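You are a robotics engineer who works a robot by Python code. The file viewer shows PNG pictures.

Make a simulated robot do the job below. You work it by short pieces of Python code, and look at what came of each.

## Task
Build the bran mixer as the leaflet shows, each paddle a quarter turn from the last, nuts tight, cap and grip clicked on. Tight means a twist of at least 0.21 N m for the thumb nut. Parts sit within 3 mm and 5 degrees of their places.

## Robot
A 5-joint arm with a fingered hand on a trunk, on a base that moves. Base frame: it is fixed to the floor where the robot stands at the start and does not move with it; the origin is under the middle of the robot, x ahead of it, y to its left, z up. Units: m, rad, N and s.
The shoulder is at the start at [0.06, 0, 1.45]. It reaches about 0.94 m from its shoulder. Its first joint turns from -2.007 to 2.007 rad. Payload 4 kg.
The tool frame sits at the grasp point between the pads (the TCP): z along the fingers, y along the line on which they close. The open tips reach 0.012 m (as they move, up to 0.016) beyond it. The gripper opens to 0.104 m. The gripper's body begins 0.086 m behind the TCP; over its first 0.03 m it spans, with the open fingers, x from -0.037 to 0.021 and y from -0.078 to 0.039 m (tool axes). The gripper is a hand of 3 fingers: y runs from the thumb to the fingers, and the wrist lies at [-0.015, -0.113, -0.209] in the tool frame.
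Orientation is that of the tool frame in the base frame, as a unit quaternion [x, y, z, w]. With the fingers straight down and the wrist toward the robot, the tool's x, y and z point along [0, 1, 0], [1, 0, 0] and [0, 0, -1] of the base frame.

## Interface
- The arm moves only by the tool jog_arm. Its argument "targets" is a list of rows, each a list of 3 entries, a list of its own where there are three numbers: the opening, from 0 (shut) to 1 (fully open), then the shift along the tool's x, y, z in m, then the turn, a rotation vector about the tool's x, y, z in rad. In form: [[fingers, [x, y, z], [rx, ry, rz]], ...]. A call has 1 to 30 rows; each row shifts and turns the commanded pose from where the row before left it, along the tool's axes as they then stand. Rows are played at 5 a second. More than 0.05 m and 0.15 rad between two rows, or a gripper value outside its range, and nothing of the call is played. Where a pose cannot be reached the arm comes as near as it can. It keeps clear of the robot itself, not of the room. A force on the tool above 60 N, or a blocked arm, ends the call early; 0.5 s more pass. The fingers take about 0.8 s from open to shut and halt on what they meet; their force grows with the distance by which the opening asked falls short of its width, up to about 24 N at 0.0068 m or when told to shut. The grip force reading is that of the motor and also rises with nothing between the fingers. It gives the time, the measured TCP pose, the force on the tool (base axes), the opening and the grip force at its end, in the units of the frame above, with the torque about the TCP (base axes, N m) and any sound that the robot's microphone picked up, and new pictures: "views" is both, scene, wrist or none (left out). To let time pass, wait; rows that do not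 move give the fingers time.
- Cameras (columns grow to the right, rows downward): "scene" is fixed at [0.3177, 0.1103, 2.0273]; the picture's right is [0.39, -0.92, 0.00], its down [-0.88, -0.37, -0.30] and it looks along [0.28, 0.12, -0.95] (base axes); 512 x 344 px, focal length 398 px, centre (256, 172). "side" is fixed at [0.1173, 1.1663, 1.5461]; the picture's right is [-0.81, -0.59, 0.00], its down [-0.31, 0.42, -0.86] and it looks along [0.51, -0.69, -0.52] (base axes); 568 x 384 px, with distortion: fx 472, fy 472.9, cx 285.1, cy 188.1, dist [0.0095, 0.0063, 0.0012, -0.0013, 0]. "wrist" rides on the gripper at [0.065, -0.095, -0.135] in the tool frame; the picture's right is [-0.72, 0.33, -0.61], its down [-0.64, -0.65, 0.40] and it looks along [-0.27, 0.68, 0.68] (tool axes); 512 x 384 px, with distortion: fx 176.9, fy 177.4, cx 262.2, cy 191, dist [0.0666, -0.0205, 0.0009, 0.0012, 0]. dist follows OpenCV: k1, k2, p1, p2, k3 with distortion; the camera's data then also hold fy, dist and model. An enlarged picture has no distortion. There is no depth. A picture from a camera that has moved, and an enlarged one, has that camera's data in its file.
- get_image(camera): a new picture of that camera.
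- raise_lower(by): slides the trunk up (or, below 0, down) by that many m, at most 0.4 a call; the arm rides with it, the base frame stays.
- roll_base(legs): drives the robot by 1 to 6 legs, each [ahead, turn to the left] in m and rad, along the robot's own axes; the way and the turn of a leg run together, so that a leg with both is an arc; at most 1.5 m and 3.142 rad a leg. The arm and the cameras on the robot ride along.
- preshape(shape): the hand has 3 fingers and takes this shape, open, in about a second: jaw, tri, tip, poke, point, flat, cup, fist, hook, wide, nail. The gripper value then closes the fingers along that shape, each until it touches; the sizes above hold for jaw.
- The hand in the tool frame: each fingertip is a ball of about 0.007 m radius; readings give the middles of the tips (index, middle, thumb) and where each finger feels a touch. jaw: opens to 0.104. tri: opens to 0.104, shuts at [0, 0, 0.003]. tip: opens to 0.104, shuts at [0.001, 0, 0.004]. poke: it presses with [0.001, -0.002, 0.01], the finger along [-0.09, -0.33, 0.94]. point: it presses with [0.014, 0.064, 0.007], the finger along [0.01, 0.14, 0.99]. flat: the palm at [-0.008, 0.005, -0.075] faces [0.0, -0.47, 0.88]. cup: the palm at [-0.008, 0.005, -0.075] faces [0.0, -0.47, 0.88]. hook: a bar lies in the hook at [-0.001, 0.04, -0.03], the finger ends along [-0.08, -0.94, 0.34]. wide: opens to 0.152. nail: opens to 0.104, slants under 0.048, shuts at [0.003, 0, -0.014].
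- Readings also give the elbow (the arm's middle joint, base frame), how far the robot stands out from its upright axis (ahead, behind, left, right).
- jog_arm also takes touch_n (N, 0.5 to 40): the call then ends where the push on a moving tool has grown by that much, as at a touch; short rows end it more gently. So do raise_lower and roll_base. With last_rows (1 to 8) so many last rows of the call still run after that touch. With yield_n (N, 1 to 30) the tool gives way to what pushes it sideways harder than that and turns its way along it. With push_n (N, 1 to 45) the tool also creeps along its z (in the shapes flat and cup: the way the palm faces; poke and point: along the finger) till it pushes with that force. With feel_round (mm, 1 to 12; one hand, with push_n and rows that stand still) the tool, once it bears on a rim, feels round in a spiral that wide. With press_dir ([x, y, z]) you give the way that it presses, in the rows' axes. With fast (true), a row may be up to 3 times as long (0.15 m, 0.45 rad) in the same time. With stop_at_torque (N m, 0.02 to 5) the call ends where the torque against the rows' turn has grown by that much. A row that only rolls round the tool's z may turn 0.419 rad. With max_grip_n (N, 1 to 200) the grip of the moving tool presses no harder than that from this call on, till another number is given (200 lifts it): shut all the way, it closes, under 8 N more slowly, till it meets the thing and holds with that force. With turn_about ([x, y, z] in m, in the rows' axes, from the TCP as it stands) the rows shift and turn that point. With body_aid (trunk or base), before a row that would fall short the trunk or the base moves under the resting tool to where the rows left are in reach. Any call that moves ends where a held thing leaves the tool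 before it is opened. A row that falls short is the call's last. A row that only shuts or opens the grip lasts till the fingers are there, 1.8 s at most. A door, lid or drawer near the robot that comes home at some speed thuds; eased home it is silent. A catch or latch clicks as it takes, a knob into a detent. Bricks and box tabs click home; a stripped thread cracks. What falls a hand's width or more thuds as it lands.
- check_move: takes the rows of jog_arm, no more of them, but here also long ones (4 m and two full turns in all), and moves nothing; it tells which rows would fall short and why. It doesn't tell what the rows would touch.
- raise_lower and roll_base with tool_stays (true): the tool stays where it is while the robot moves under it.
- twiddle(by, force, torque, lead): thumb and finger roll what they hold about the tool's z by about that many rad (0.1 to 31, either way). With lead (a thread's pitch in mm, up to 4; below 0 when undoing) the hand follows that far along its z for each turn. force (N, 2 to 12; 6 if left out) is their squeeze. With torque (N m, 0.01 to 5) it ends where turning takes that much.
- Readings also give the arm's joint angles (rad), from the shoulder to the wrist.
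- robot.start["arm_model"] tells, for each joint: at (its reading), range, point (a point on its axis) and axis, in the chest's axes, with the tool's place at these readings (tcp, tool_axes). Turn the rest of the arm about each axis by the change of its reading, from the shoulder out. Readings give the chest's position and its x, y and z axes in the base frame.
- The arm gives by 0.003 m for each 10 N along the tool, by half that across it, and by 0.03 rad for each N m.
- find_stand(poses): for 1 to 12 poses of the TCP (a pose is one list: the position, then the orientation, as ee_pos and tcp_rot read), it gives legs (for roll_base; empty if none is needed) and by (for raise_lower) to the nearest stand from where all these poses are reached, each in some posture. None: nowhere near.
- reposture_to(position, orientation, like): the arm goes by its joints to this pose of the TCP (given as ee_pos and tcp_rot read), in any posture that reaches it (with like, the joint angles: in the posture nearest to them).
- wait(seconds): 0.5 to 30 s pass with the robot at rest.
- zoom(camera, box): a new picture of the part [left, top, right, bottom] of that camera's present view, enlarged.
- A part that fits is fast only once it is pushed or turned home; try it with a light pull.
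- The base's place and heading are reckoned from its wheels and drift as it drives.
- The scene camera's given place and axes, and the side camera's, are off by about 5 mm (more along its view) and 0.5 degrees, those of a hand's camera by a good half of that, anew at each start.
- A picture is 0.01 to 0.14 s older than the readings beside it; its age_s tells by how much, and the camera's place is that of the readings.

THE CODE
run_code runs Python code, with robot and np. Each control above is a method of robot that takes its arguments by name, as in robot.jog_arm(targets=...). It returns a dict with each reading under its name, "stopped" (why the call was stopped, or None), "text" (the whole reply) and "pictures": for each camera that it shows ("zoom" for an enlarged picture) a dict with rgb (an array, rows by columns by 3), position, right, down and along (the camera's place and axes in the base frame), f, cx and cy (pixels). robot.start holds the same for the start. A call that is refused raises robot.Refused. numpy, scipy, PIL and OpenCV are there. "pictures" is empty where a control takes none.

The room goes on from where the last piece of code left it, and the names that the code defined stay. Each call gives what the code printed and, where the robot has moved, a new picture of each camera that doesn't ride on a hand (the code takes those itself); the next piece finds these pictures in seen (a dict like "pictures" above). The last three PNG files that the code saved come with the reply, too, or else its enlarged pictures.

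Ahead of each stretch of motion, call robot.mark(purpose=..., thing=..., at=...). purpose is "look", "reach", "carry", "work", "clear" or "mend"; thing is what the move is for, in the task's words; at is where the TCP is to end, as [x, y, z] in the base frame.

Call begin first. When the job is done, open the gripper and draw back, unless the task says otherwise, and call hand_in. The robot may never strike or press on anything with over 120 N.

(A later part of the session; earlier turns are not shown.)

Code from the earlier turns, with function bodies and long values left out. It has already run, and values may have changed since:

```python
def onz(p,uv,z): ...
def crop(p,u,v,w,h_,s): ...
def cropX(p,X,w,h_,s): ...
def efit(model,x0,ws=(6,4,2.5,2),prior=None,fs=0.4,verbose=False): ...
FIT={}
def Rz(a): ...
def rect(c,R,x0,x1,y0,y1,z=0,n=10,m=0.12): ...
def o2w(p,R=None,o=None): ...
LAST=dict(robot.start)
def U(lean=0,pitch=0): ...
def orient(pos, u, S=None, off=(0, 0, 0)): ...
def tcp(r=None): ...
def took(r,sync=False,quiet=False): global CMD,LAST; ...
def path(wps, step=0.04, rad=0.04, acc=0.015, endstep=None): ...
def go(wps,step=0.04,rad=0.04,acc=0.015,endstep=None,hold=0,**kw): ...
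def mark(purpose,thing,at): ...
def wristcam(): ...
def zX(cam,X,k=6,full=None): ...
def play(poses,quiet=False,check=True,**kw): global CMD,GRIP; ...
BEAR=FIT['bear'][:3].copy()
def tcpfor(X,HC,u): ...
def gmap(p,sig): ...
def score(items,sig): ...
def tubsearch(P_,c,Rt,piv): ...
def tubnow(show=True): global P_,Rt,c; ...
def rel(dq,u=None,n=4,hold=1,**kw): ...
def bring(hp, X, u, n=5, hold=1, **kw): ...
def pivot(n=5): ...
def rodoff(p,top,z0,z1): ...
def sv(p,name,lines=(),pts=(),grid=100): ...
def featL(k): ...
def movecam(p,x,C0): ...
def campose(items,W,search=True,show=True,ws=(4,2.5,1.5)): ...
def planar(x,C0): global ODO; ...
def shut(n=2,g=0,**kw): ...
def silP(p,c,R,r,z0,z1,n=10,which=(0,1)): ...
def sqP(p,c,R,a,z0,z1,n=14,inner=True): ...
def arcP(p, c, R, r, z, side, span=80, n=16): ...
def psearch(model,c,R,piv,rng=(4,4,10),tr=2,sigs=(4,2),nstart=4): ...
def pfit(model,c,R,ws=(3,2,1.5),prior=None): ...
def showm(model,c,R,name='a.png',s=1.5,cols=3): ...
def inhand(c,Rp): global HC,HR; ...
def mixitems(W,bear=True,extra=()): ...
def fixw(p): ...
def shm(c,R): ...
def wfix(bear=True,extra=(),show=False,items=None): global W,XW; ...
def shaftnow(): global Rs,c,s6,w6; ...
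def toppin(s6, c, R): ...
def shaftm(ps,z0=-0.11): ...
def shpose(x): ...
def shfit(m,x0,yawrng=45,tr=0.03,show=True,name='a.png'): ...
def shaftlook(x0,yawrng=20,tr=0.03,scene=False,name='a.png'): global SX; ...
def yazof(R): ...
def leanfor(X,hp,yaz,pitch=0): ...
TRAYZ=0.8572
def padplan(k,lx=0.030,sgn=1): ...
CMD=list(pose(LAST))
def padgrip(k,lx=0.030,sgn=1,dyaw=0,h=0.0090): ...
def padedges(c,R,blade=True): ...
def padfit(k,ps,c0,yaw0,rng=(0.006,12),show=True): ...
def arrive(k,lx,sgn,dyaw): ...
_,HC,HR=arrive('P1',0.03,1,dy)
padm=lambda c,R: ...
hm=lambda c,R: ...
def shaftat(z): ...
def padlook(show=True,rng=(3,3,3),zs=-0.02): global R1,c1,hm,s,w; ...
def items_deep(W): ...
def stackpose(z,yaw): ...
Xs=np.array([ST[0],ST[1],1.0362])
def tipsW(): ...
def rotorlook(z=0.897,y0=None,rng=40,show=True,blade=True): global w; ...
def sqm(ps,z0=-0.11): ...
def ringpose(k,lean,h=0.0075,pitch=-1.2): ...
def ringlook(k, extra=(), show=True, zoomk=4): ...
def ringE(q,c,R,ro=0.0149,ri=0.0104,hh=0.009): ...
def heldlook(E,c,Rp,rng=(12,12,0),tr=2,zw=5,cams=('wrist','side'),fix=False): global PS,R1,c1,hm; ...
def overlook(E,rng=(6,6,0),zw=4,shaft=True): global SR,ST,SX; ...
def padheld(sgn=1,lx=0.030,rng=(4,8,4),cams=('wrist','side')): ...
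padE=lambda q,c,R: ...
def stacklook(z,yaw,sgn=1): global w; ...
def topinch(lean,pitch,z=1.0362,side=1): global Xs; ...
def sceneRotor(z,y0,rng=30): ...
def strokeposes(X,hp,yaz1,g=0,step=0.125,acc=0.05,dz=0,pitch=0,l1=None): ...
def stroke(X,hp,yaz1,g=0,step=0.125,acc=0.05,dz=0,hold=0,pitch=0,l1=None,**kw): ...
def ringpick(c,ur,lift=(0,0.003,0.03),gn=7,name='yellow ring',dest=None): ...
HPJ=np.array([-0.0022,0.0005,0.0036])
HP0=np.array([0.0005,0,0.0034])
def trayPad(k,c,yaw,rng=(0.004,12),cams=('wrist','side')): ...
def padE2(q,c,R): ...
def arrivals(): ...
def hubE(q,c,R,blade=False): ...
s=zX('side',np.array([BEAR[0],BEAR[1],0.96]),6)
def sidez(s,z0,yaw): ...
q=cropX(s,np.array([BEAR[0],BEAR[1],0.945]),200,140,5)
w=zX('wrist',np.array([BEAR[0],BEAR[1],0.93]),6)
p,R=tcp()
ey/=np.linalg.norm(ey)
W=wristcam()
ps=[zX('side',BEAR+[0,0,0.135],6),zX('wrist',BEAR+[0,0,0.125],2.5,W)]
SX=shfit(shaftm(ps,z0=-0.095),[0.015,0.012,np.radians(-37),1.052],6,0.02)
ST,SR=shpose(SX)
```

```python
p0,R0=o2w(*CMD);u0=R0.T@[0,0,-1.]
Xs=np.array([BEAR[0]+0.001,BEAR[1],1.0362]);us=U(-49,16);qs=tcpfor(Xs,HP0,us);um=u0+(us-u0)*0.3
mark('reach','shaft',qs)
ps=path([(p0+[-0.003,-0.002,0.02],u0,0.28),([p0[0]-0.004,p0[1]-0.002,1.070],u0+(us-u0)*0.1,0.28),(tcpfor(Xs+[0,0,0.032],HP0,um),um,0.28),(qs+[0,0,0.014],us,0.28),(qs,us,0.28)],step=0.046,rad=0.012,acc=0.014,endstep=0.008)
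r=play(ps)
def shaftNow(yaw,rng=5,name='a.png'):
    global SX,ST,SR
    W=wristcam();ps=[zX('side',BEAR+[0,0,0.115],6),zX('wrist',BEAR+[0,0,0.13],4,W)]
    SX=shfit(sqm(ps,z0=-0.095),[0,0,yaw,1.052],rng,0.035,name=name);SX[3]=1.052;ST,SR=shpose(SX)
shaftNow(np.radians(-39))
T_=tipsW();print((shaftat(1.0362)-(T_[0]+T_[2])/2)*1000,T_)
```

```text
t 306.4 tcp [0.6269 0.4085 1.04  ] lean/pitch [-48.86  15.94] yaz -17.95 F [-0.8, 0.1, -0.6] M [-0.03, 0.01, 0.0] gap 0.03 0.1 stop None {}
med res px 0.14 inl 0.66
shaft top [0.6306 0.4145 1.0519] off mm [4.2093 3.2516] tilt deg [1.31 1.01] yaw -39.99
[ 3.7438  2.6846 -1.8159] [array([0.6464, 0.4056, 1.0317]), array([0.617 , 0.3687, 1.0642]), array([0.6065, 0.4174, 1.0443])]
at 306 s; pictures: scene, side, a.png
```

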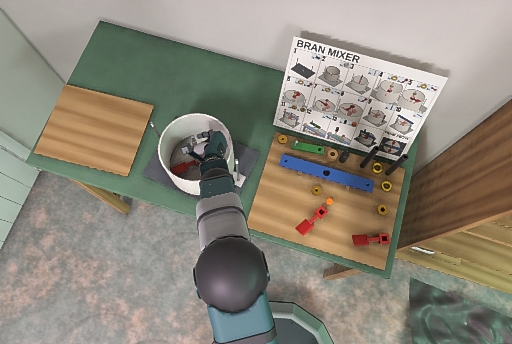

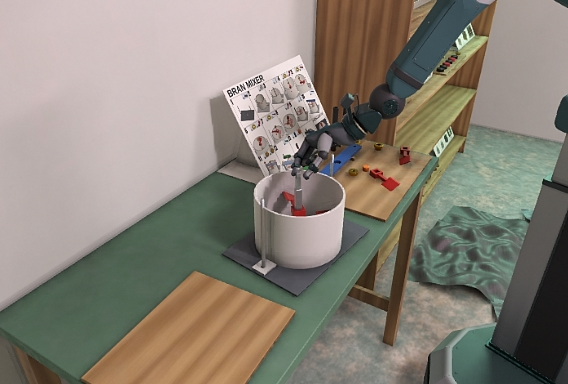

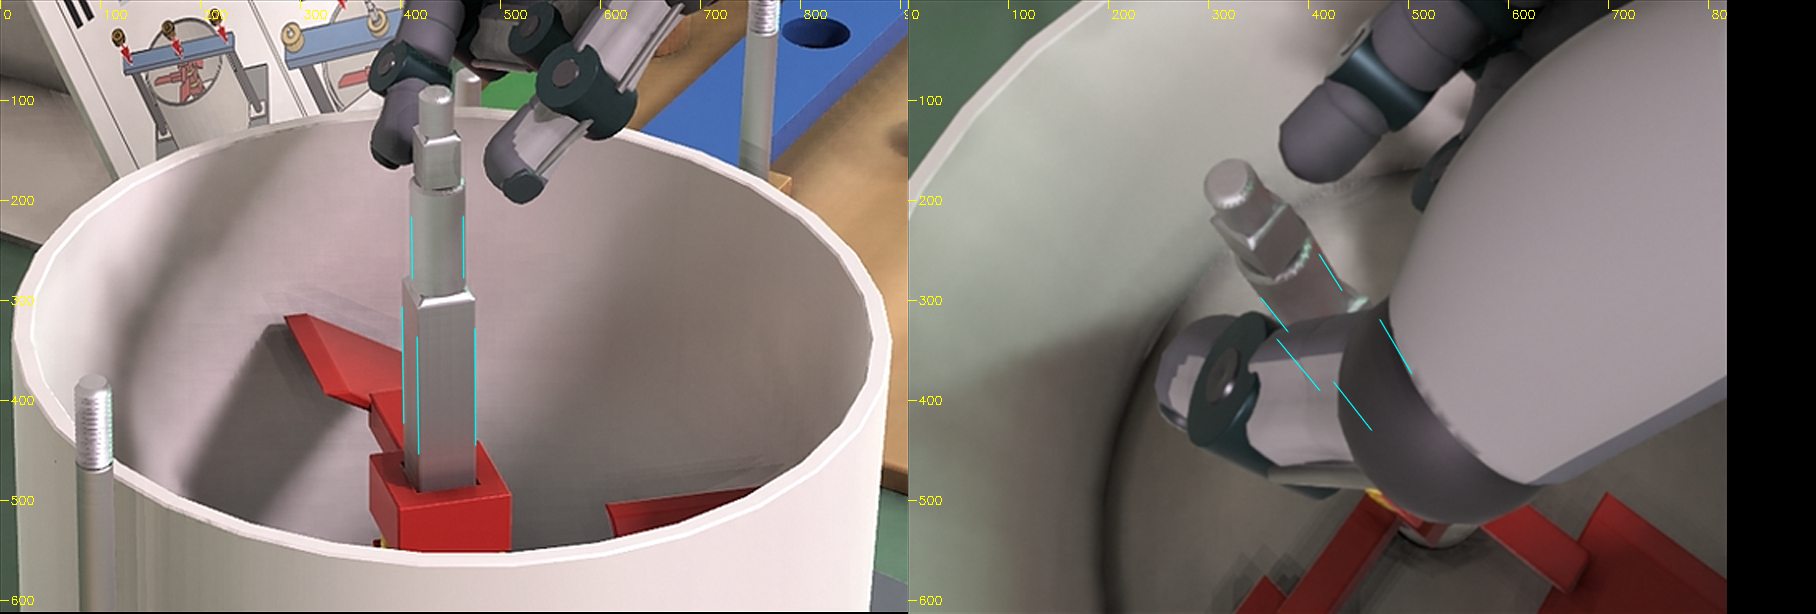

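```python
mark('work','shaft',tcpfor(Xs,HP0,U(35,16)))
r=rel([0.0026,0.002,-0.0015],n=1,hold=0)
r=shut(2,g=0,max_grip_n=10)
T_=tipsW();print((shaftat(1.0362)-(T_[0]+T_[2])/2)*1000,LAST['fingertips'])
s=zX('side',BEAR+[0,0,0.1],6);sv(crop(s,284,192,568,384,1.6),'b.png',grid=0)
if LAST['finger_gap']>0.005 and LAST['finger_force']>8:
    f=np.array(LAST['fingertips']);hp=(f[0]+f[2])/2
    r=stroke(np.array([BEAR[0],BEAR[1],1.0358]),hp,np.radians(80),pitch=16)
    print(LAST['fingertips'])
    d3=rotorlook(0.948,np.radians(68),25)
```

```text
t 307.1 tcp [0.6291 0.4101 1.0386] lean/pitch [-48.86  15.94] yaz -17.95 F [-0.1, 0.1, 0.3] M [0.02, 0.04, -0.03] gap 0.03 0.1 stop None {}
t 309.0 tcp [0.6294 0.4097 1.0383] lean/pitch [-48.86  15.94] yaz -17.95 F [-0.3, -0.3, 0.2] M [-0.03, 0.0, 0.01] gap 0.0105 10.3 stop None {'touch': [[0.0003, 0.0063, 0.005], None, [-0.0005, -0.0056, -0.0004]]}
[ 0.2603  2.2685 -0.5962] [[0.001, 0.0104, 0.0034], [-0.0088, -0.0033, -0.0534], [-0.0002, -0.0098, 0.002]]
t 313.7 tcp [0.6242 0.4122 1.0407] lean/pitch [22.09 16.02] yaz 79.9 F [-0.8, 0.7, 0.4] M [0.02, 0.01, -0.03] gap 0.0082 10.6 stop None {'touch': [[0.0027, 0.0055, 0.0038], None, [0.001, -0.0058, 0.0012]]}
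[[0.001, 0.0093, 0.0032], [-0.009, -0.0024, -0.0594], [0.0018, -0.0109, 0.0033]]
med res px 0.28 inl 0.84
paddle dir 70.2 off mm [-0.7566 -0.805 ]
at 314 s; pictures: scene, side, b.png, a.png
```

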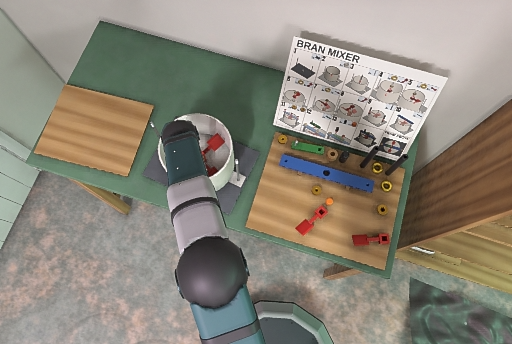

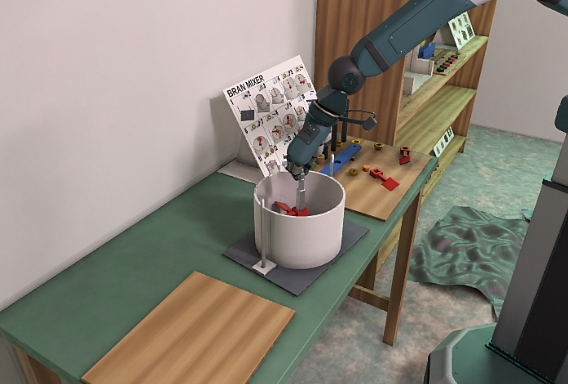

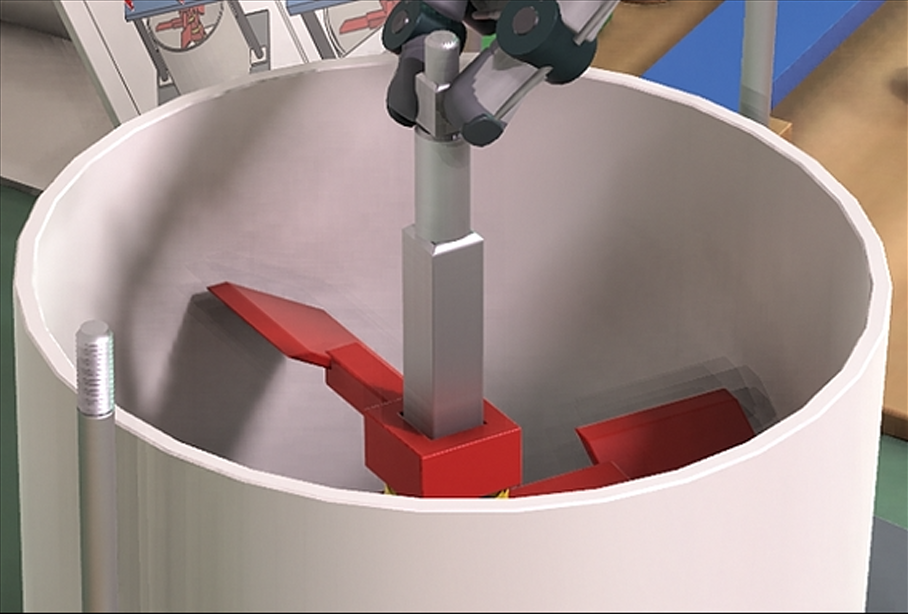

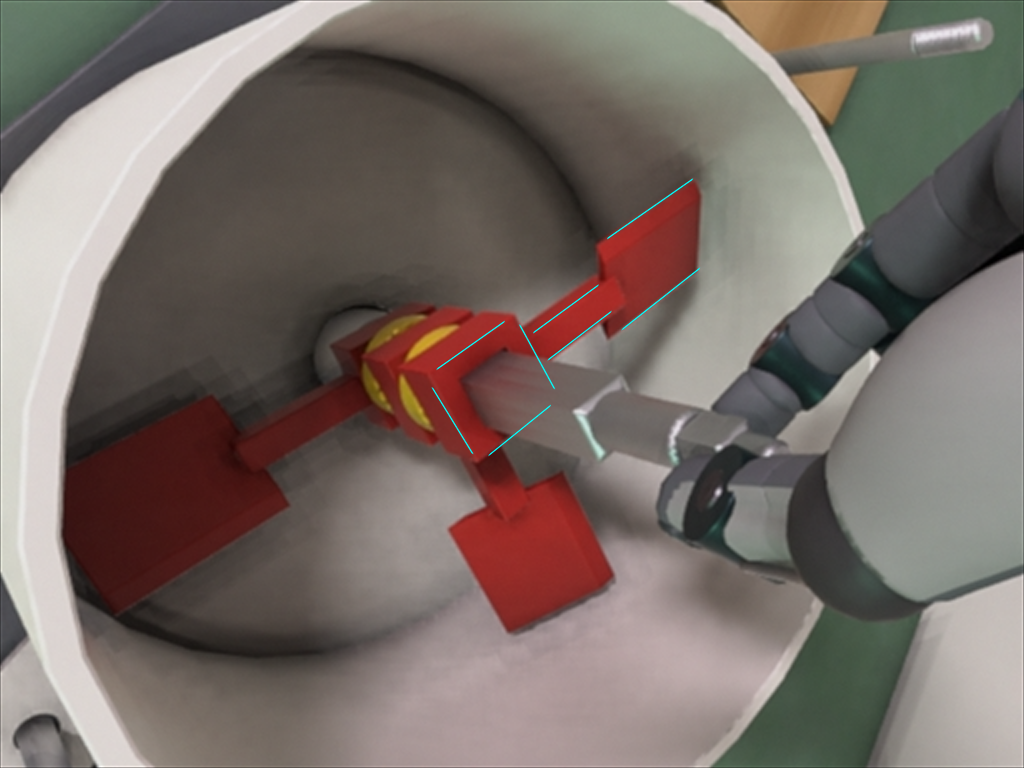

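```python
r=stroke(np.array([BEAR[0],BEAR[1],1.0345]),hp,np.radians(88.5),pitch=16)
mark('clear','shaft',tcp()[0]+[0,0,0.04])
r=shut(1,g=0.3)
d3=rotorlook(0.948,np.radians(79),12)
x=wfix(bear=False,extra=['nut1'])
ps=[zX('side',BEAR+[0,0,0.10],6),fixw(zX('wrist',BEAR+[0,0,0.115],4,W))]
SX=shfit(sqm(ps,z0=-0.095),[0,0,d3,1.052],6,0.03,name='b.png');SX[3]=1.052;ST,SR=shpose(SX)
```

```text
t 314.8 tcp [0.6245 0.4137 1.0384] lean/pitch [31.26 15.95] yaz 88.51 F [-0.2, 0.5, 3.0] M [0.05, 0.01, 0.0] gap 0.0082 10.1 stop None {'touch': [[0.0028, 0.0058, 0.0035], None, [-0.0003, -0.0058, 0.0008]]}
t 316.2 tcp [0.6257 0.4121 1.0398] lean/pitch [31.26 15.95] yaz 88.51 F [0.8, -0.6, -0.1] M [0.0, -0.01, -0.02] gap 0.0335 0.1 stop None {}
med res px 0.28 inl 0.76
paddle dir 80.0 off mm [1.0381 0.3443]
med res px 0.25 inl 0.74
camera shift mm [ 0.8097 -0.2175  0.177 ] rot deg [0.0466 0.1381 0.164 ]
med res px 0.21 inl 0.76
shaft top [0.6271 0.4116 1.052 ] off mm [0.6978 0.3407] tilt deg [0.22 0.11] yaw 77.09
at 316 s; pictures: scene, side, a.png, b.png
```

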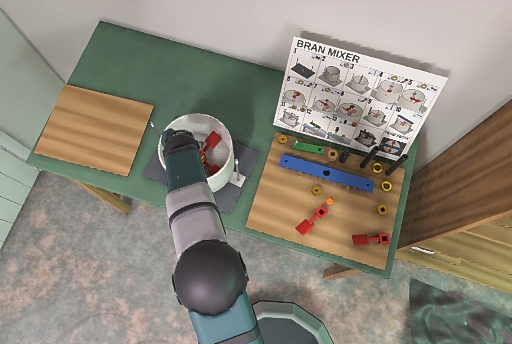

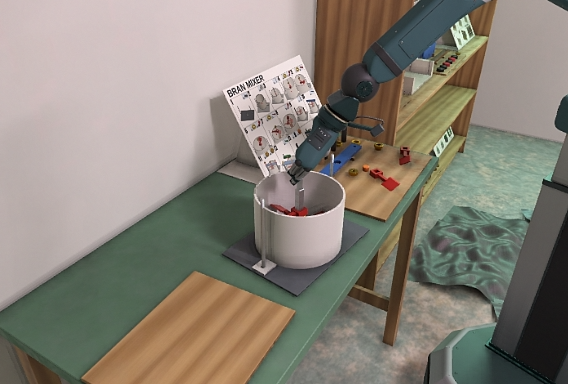

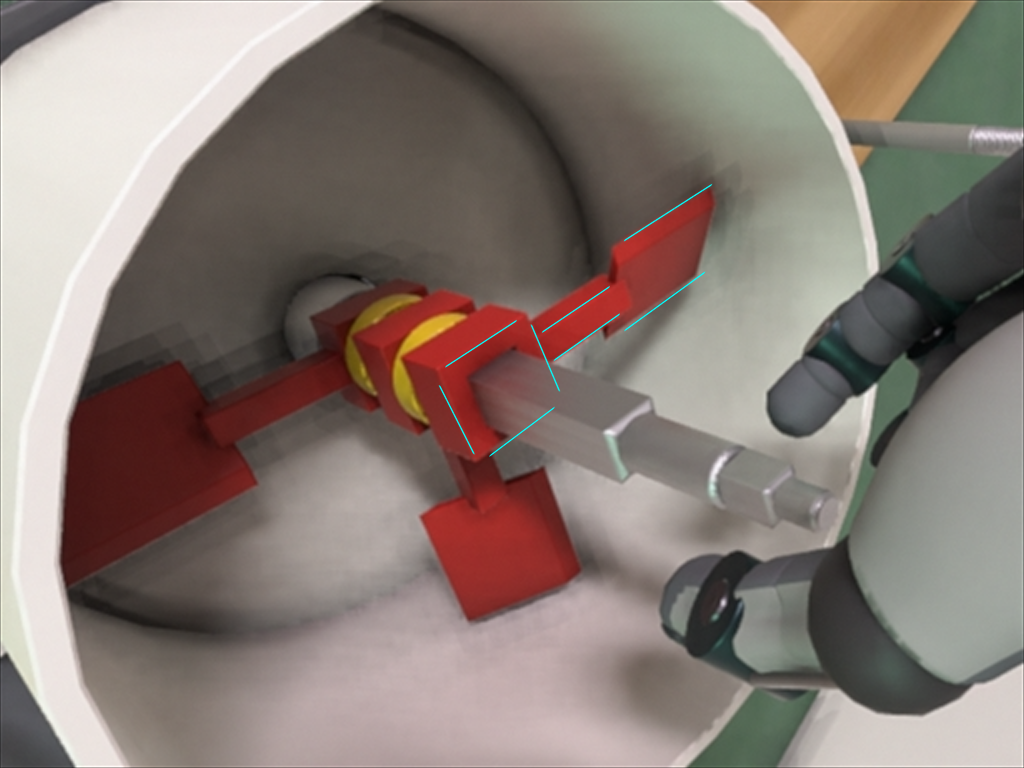

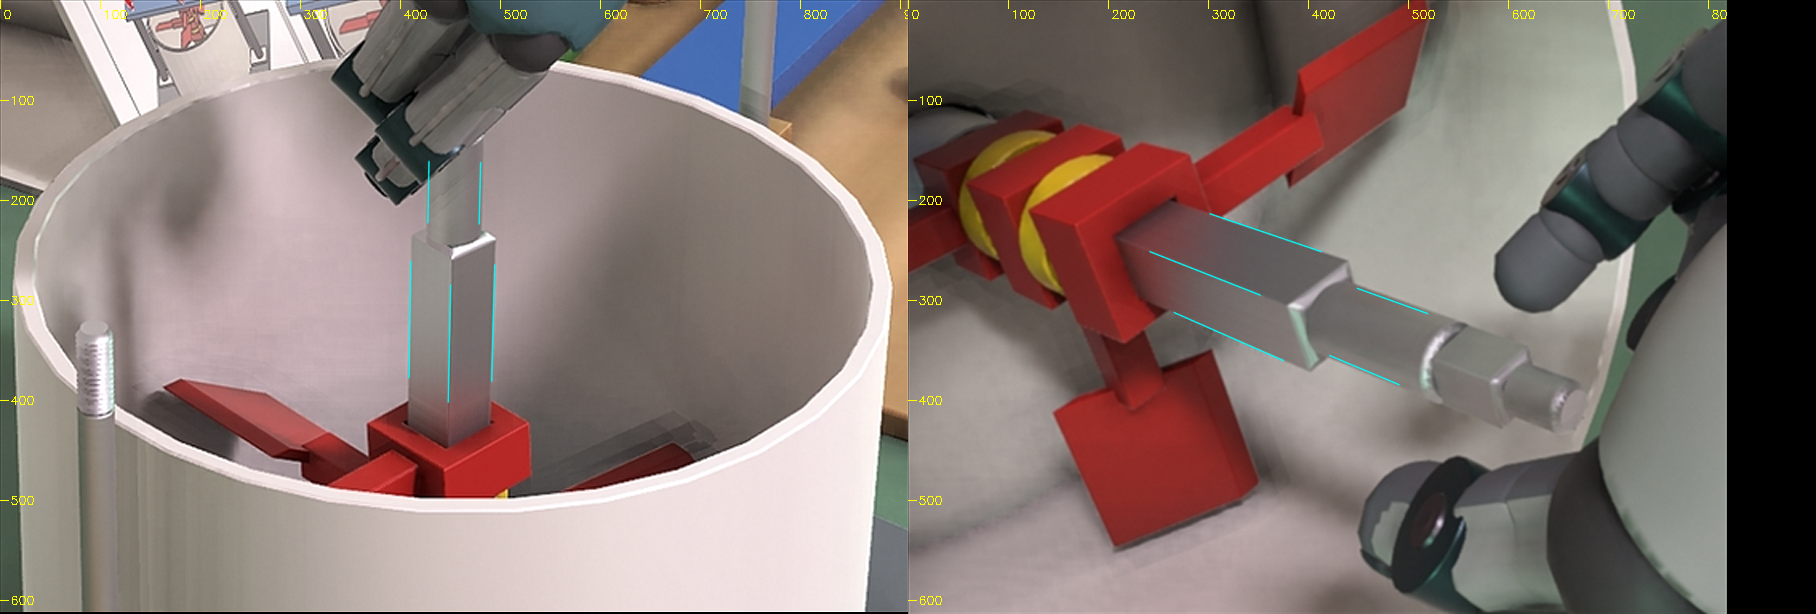

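```python
ROTQ=np.radians(78)
IDX=np.array([0.001,0.058,0.003]);ud=U(0,8)
c3=FIT['ring3'][:3].copy();qd=tcpfor(np.array([c3[0],c3[1],0.8665]),IDX,ud);print(qd)
p0=o2w(*CMD)[0]
mark('reach','yellow ring 3',qd)
r=go([(p0+[0,0,0.045],U(26,14),0.4),([0.64,0.22,1.085],U(10,10),0.9),([0.675,-0.07,0.99],ud,1.0),(qd+[-0.02,0,0.05],ud,1.0),(qd+[-0.004,0,0.032],ud,1.0)],step=0.045,rad=0.04,acc=0.015,endstep=0.007,hold=0)
c=ringlook('ring3');print(LAST['fingertips'],tipsW())
sv(zX('side',c3+[0,0,0.06],5),'b.png');
```

```text
[ 0.7194 -0.1303  0.8775]
t 320.9 tcp [ 0.7142 -0.1295  0.9104] lean/pitch [0.03 7.9 ] yaz -10.98 F [0.3, -0.3, -1.3] M [0.01, -0.01, 0.01] gap 0.0964 0.1 stop None {}
med res px 0.23 inl 0.98
ring3 seen at [ 0.7752 -0.1384] off mm [-0.3921  1.6348]
[[-0.0001, 0.0586, 0.0022], [-0.009, -0.0049, -0.0471], [0.0004, -0.0592, 0.0018]] [array([ 0.7708, -0.1406,  0.9002]), array([ 0.714 , -0.1386,  0.9577]), array([ 0.6564, -0.1179,  0.9167])]
at 324 s; pictures: scene, side, a.png, b.png
```

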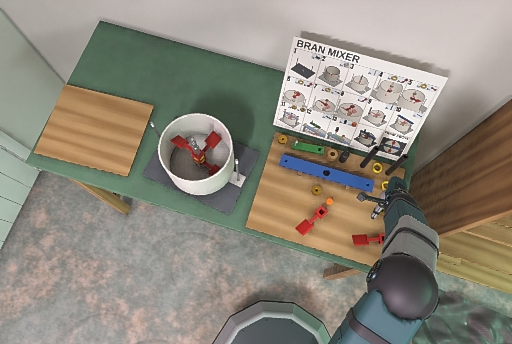

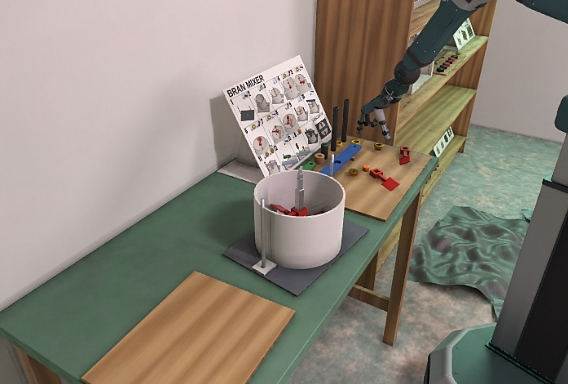

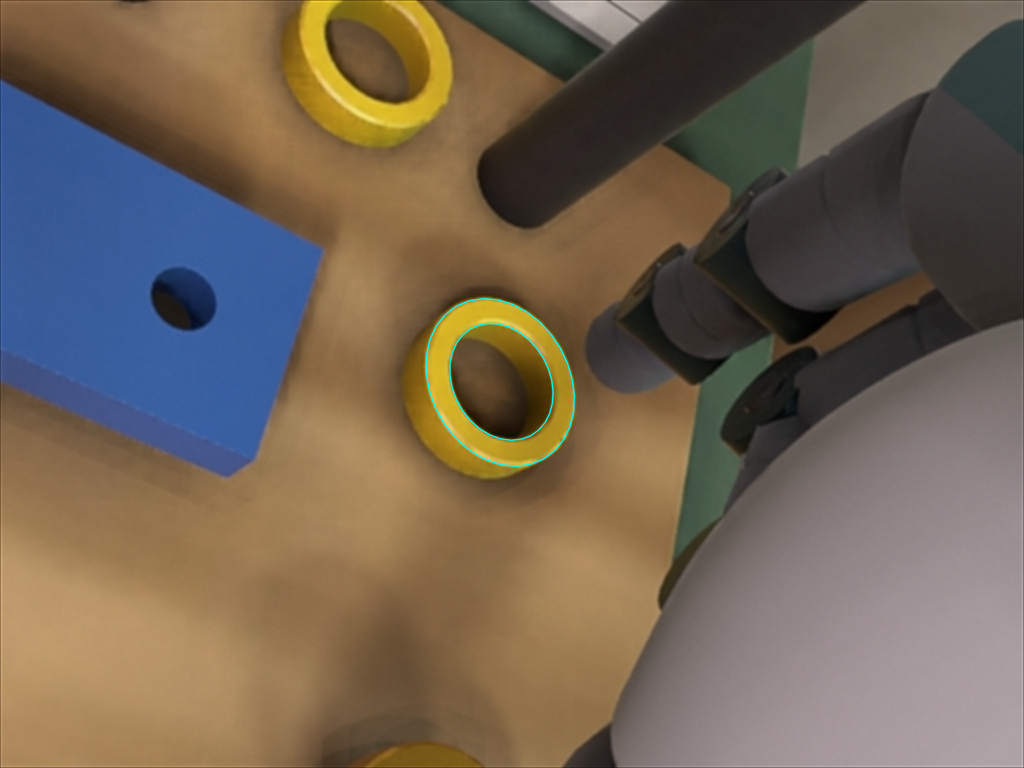

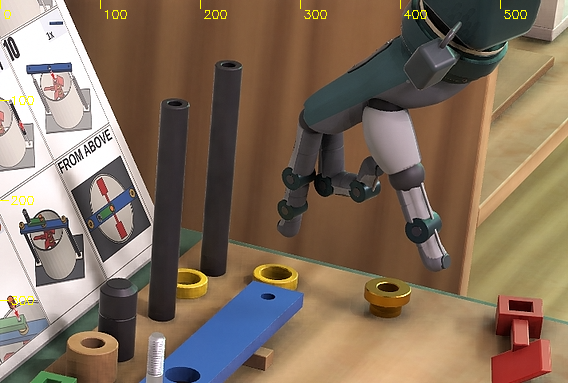

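```python
W=wristcam();w=zX('wrist',FIT['ring3'][:3],4,W);print('tray edge',onz(w,(690/2,480/2),TRAYZ),onz(w,(672/2,560/2),TRAYZ))
def dragring(c,dest,name):
    IDX=np.array(LAST['fingertips'][0]);X=np.array([c[0],c[1],0.8668])
    r=bring(IDX,X+[0,0,0.014],ud,n=3,hold=0)
    r=bring(IDX,X,ud,n=2,hold=0,touch_n=2.5)
    print(tipsW()[0]-X)
    if r.get('stopped'):return
    d=np.array([dest[0]-c[0],dest[1]-c[1],0]);e=d/np.linalg.norm(d)
    mark('work',name,tcp()[0]+d)
    r=rel(d+e*0.0035,n=max(4,int(np.linalg.norm(d)/0.009)+1),hold=0)
    r=go([(o2w(*CMD)[0]-e*0.002+[0,0,0.004],ud),(o2w(*CMD)[0]-e*0.003+[0,0,0.035],ud)],step=0.02,rad=0.003,acc=0.008,endstep=0.008)
dragring(c,(0.757,-0.156),'yellow ring 3')
FIT['ring3'][:2]=(0.757,-0.156);c=ringlook('ring3')
```

```text
tray edge [ 0.7845 -0.186   0.8572] [ 0.7674 -0.1864  0.8572]
t 328.7 tcp [ 0.7196 -0.1267  0.8904] lean/pitch [-0.15  7.75] yaz -10.97 F [0.1, -0.2, 0.1] M [-0.01, 0.03, -0.03] gap 0.0964 0.0 stop None {}
t 330.5 tcp [ 0.7196 -0.1297  0.8768] lean/pitch [-0.15  7.75] yaz -10.97 F [-0.2, -0.9, -1.5] M [0.0, 0.02, -0.01] gap 0.0964 0.1 stop None {}
[ 0.001  -0.0024 -0.0001]
t 332.7 tcp [ 0.6979 -0.1479  0.8772] lean/pitch [-0.02  7.76] yaz -12.86 F [-0.2, 0.3, -1.0] M [0.0, 0.01, 0.03] gap 0.0964 0.1 stop None {}
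t 334.8 tcp [ 0.6982 -0.1456  0.9138] lean/pitch [-0.11  7.68] yaz -12.85 F [0.8, -0.4, 0.2] M [-0.07, 0.01, 0.0] gap 0.0964 0.1 stop None {}
med res px 0.24 inl 0.98
ring3 seen at [ 0.7559 -0.159 ] off mm [-1.0568 -3.0317]
at 336 s; pictures: scene, side, a.png
```

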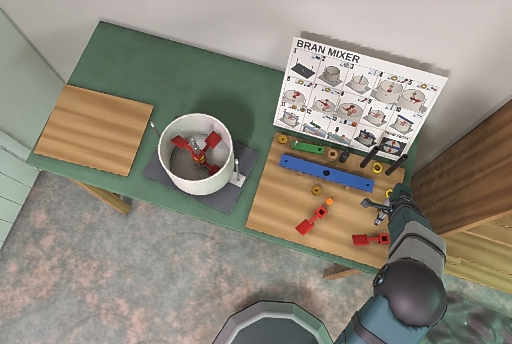

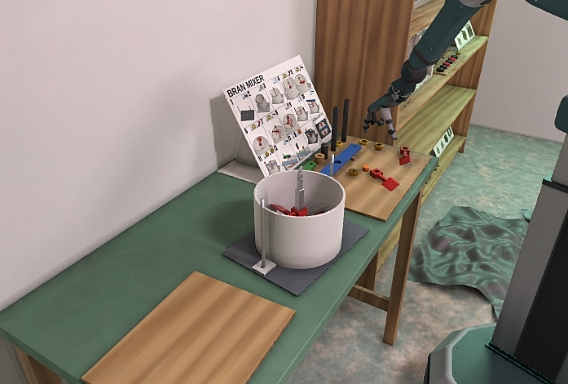

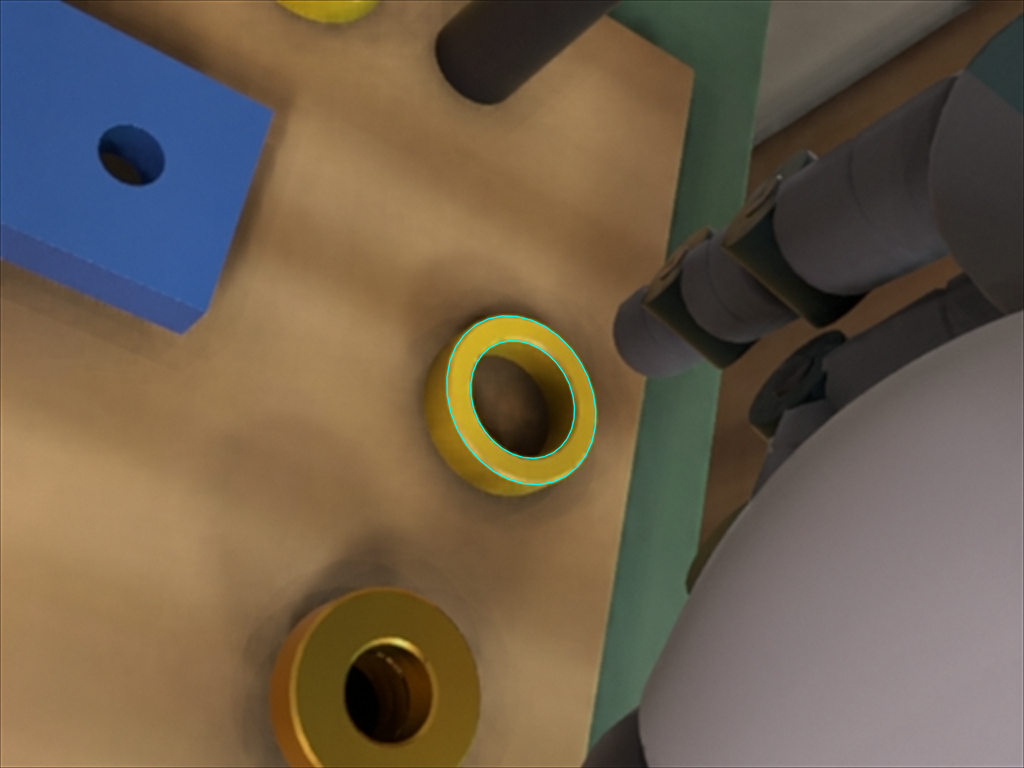

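```python
FIT['ring3'][:2]=c[:2]
uj=U(-1,0);X=np.array([c[0],c[1],TRAYZ+0.0072]);qr=tcpfor(X,HPJ,uj)
mark('reach','yellow ring 3',qr)
r=took(robot.preshape(shape='jaw'));GRIP=1.0
r=go([(qr+[-0.03,0.006,0.04],U(-1,3),0.36),(qr+[-0.004,0,0.028],uj,0.36)],step=0.02,rad=0.02,acc=0.007,endstep=0.006,hold=0)
print(LAST['fingertips'])
c=ringlook('ring3');sv(zX('side',FIT['ring3'][:3]+[0,0,0.06],5),'b.png');
```

```text
t 338.2 tcp [ 0.7    -0.1454  0.9135] lean/pitch [-0.19  7.77] yaz -12.85 F [0.6, 0.7, -0.6] M [0.01, 0.02, 0.01] gap 0.0972 0.1 stop None {}
t 340.0 tcp [ 0.7492 -0.1562  0.8957] lean/pitch [-1.01 -0.2 ] yaz -14.06 F [-0.3, 0.1, 0.0] M [-0.03, 0.01, -0.02] gap 0.0374 0.1 stop None {}
[[0.0059, 0.0242, 0.0033], [-0.0106, 0.0253, 0.0039], [0.0007, -0.026, 0.003]]
med res px 0.27 inl 0.89
ring3 seen at [ 0.7546 -0.1583] off mm [-1.3882  0.7049]
at 340 s; pictures: scene, side, a.png, b.png
```

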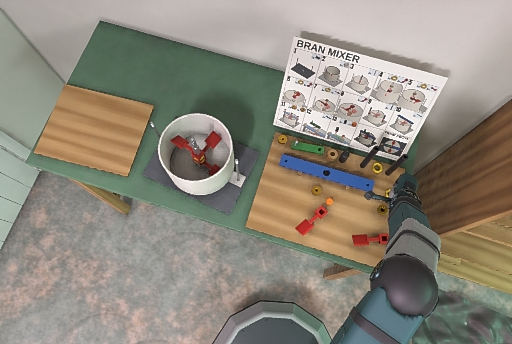

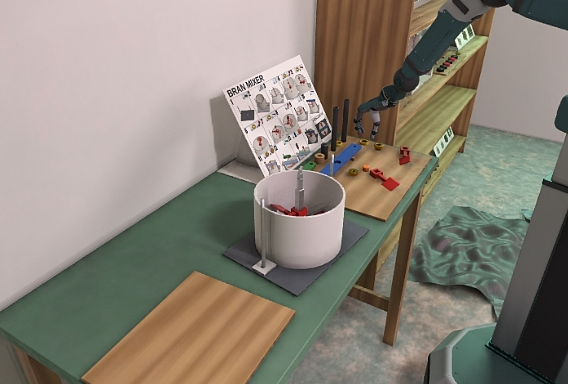

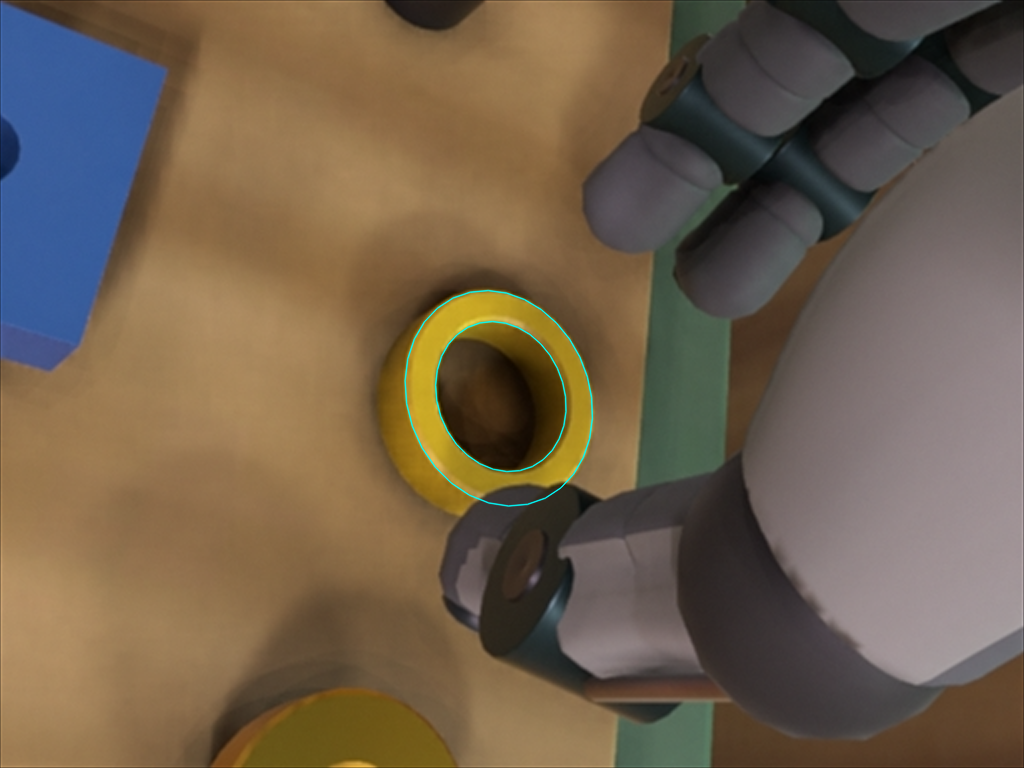

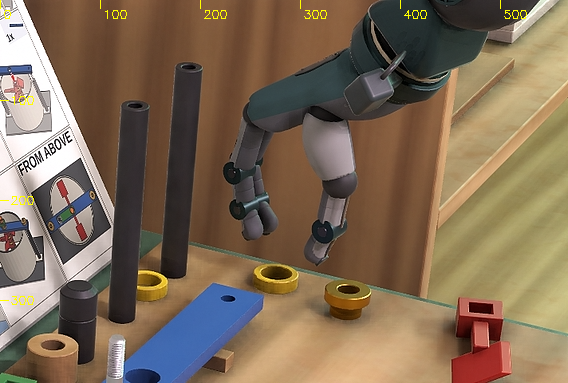

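```python
def jawpick(c,uj,name,dest,lift=(-0.01,0.002,0.03),gn=7):
    X=np.array([c[0],c[1],TRAYZ+0.0072])
    r=bring(HPJ,X+[0,0,0.008],uj,n=3,hold=0)
    r=bring(HPJ,X-[0,0,0.002],uj,n=3,hold=0,touch_n=2.5)
    p,R=tcp();print([round(t[2],4) for t in tipsW()],R.T@(X-p))
    r=shut(2,g=0,max_grip_n=gn)
    if LAST['finger_force']<5:r=shut(2,g=0)
    print(LAST['fingertips'])
    mark('carry',name,dest)
    p0=o2w(*CMD)[0];r=go([(p0+[0,0,0.012],uj),(p0+lift,uj)],step=0.012,rad=0.006,acc=0.004,endstep=0.008);print(LAST['fingertips'])
    p,R=tcp();heldlook(ringE,p+R@[-0.002,0,0.002],np.eye(3))
jawpick(c,uj,'yellow ring 3',[BEAR[0],BEAR[1],0.983])
```

```text
t 341.1 tcp [ 0.7568 -0.1567  0.877 ] lean/pitch [-1.24 -0.09] yaz -13.97 F [0.8, -0.2, -0.1] M [-0.01, -0.03, 0.0] gap 0.0374 0.2 stop None {}
t 342.4 tcp [ 0.7569 -0.1573  0.8699] lean/pitch [-1.24 -0.09] yaz -13.97 F [-0.7, -0.9, 0.1] M [-0.01, 0.01, -0.04] gap 0.0387 0.0 stop stopped in row 3: the force on the tool changed by as much as was asked; the commanded pose now lies on the row's line, as far along as the tool got {}
[np.float64(0.8664), np.float64(0.8662), np.float64(0.8674)] [-0.0017 -0.002   0.0055]
t 343.9 tcp [ 0.7571 -0.1572  0.8701] lean/pitch [-1.24 -0.09] yaz -13.97 F [0.7, 0.2, 0.3] M [0.03, 0.01, 0.0] gap 0.0255 7.0 stop None {'touch': [[0.0051, 0.0157, 0.0037], [-0.008, 0.0154, 0.0029], [0.0005, -0.0118, 0.0029]]}
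[[0.0063, 0.0201, 0.0037], [-0.011, 0.0202, 0.0041], [0.0, -0.0175, 0.0017]]
t 345.3 tcp [ 0.7456 -0.1535  0.8999] lean/pitch [-0.79  0.26] yaz -13.39 F [0.2, -0.6, 0.6] M [0.01, 0.02, -0.01] gap 0.026 7.2 stop None {'touch': [[0.0049, 0.0151, 0.0028], [-0.0076, 0.0142, 0.0029], [0.0007, -0.0129, 0.0034]]}
[[0.0055, 0.0209, 0.003], [-0.0109, 0.0187, 0.0035], [0.0003, -0.0174, 0.0028]]
med res px 0.33 inl 0.68
c [ 0.7464 -0.1549  0.8979] up [ 0.029  -0.0176  0.9994] yaw -0.33 | in hand [-0.0012  0.0011  0.002 ] lean/pitch [-0.19 -1.59] yaw 13.06
at 345 s; pictures: scene, side, a.png
```

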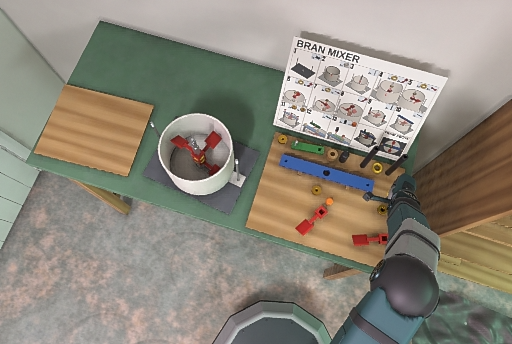

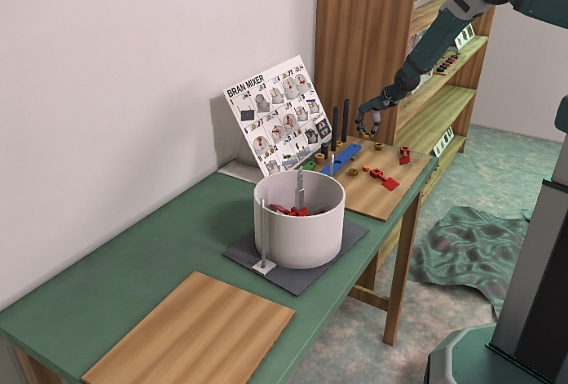

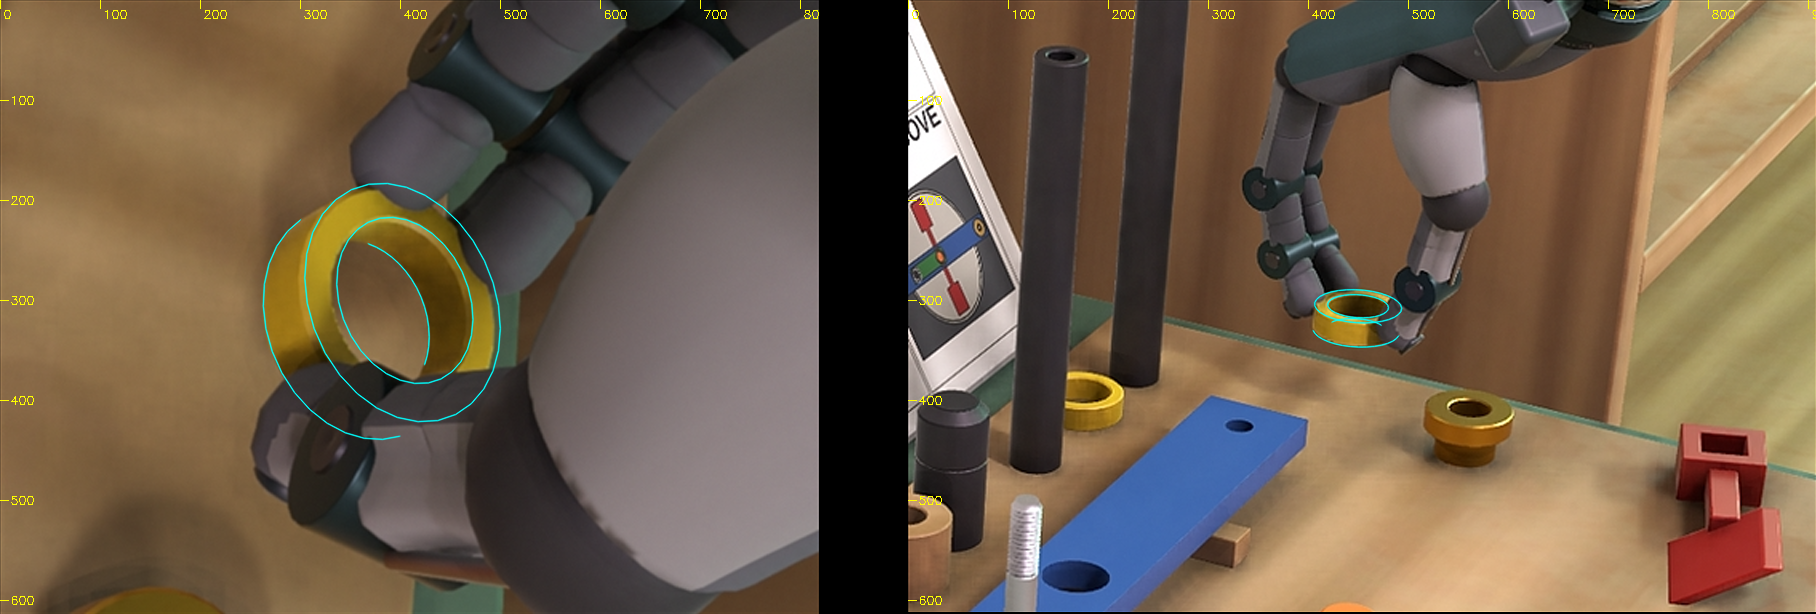

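```python
SX=np.array([0.002,0.001,ROTQ,1.052]);ST,SR=shpose(SX)
uj=U(-0.8,-0.8);q=tcpfor(ST+[-0.001,-0.0015,0.018],HC,uj);p0=o2w(*CMD)[0]
r=go([([0.675,-0.135,0.95],uj),([0.64,0.22,1.09],uj),(q+[0,-0.015,0.010],uj),(q,uj)],step=0.036,rad=0.06,acc=0.01,endstep=0.006,hold=0)
print(LAST['fingertips'])
if LAST['finger_gap']>0.015: overlook(ringE);SX[3]=1.052;ST,SR=shpose(SX)
```

```text
t 350.3 tcp [0.6237 0.4124 1.0712] lean/pitch [-0.61 -0.72] yaz 37.79 F [0.4, 0.8, -0.7] M [-0.02, 0.0, 0.01] gap 0.026 7.1 stop None {'touch': [[0.0049, 0.0151, 0.0031], [-0.0085, 0.015, 0.0026], [0.0003, -0.0134, 0.0033]]}
[[0.0055, 0.0209, 0.003], [-0.0109, 0.0187, 0.0035], [0.0003, -0.0174, 0.0028]]
med res px 0.45 inl 0.65
camera shift mm [1.4024 0.0868 0.5703] rot deg [ 0.0481 -0.0474 -0.0157]
med res px 0.47 inl 0.61
c [0.6258 0.4116 1.0678] up [-0.0359 -0.0145  0.9993] yaw 54.32 | in hand [-0.0019  0.0012  0.0034] lean/pitch [-1.21  1.41] yaw 16.53
med res px 0.29 inl 0.76
shaft top [0.6267 0.4117 1.052 ] off mm [0.374  0.4981] tilt deg [0.12 0.15] yaw 77.0
part - shaft axis mm [-0.9791 -0.1214  0.    ]
at 350 s; pictures: scene, side, a.png, b.png
```

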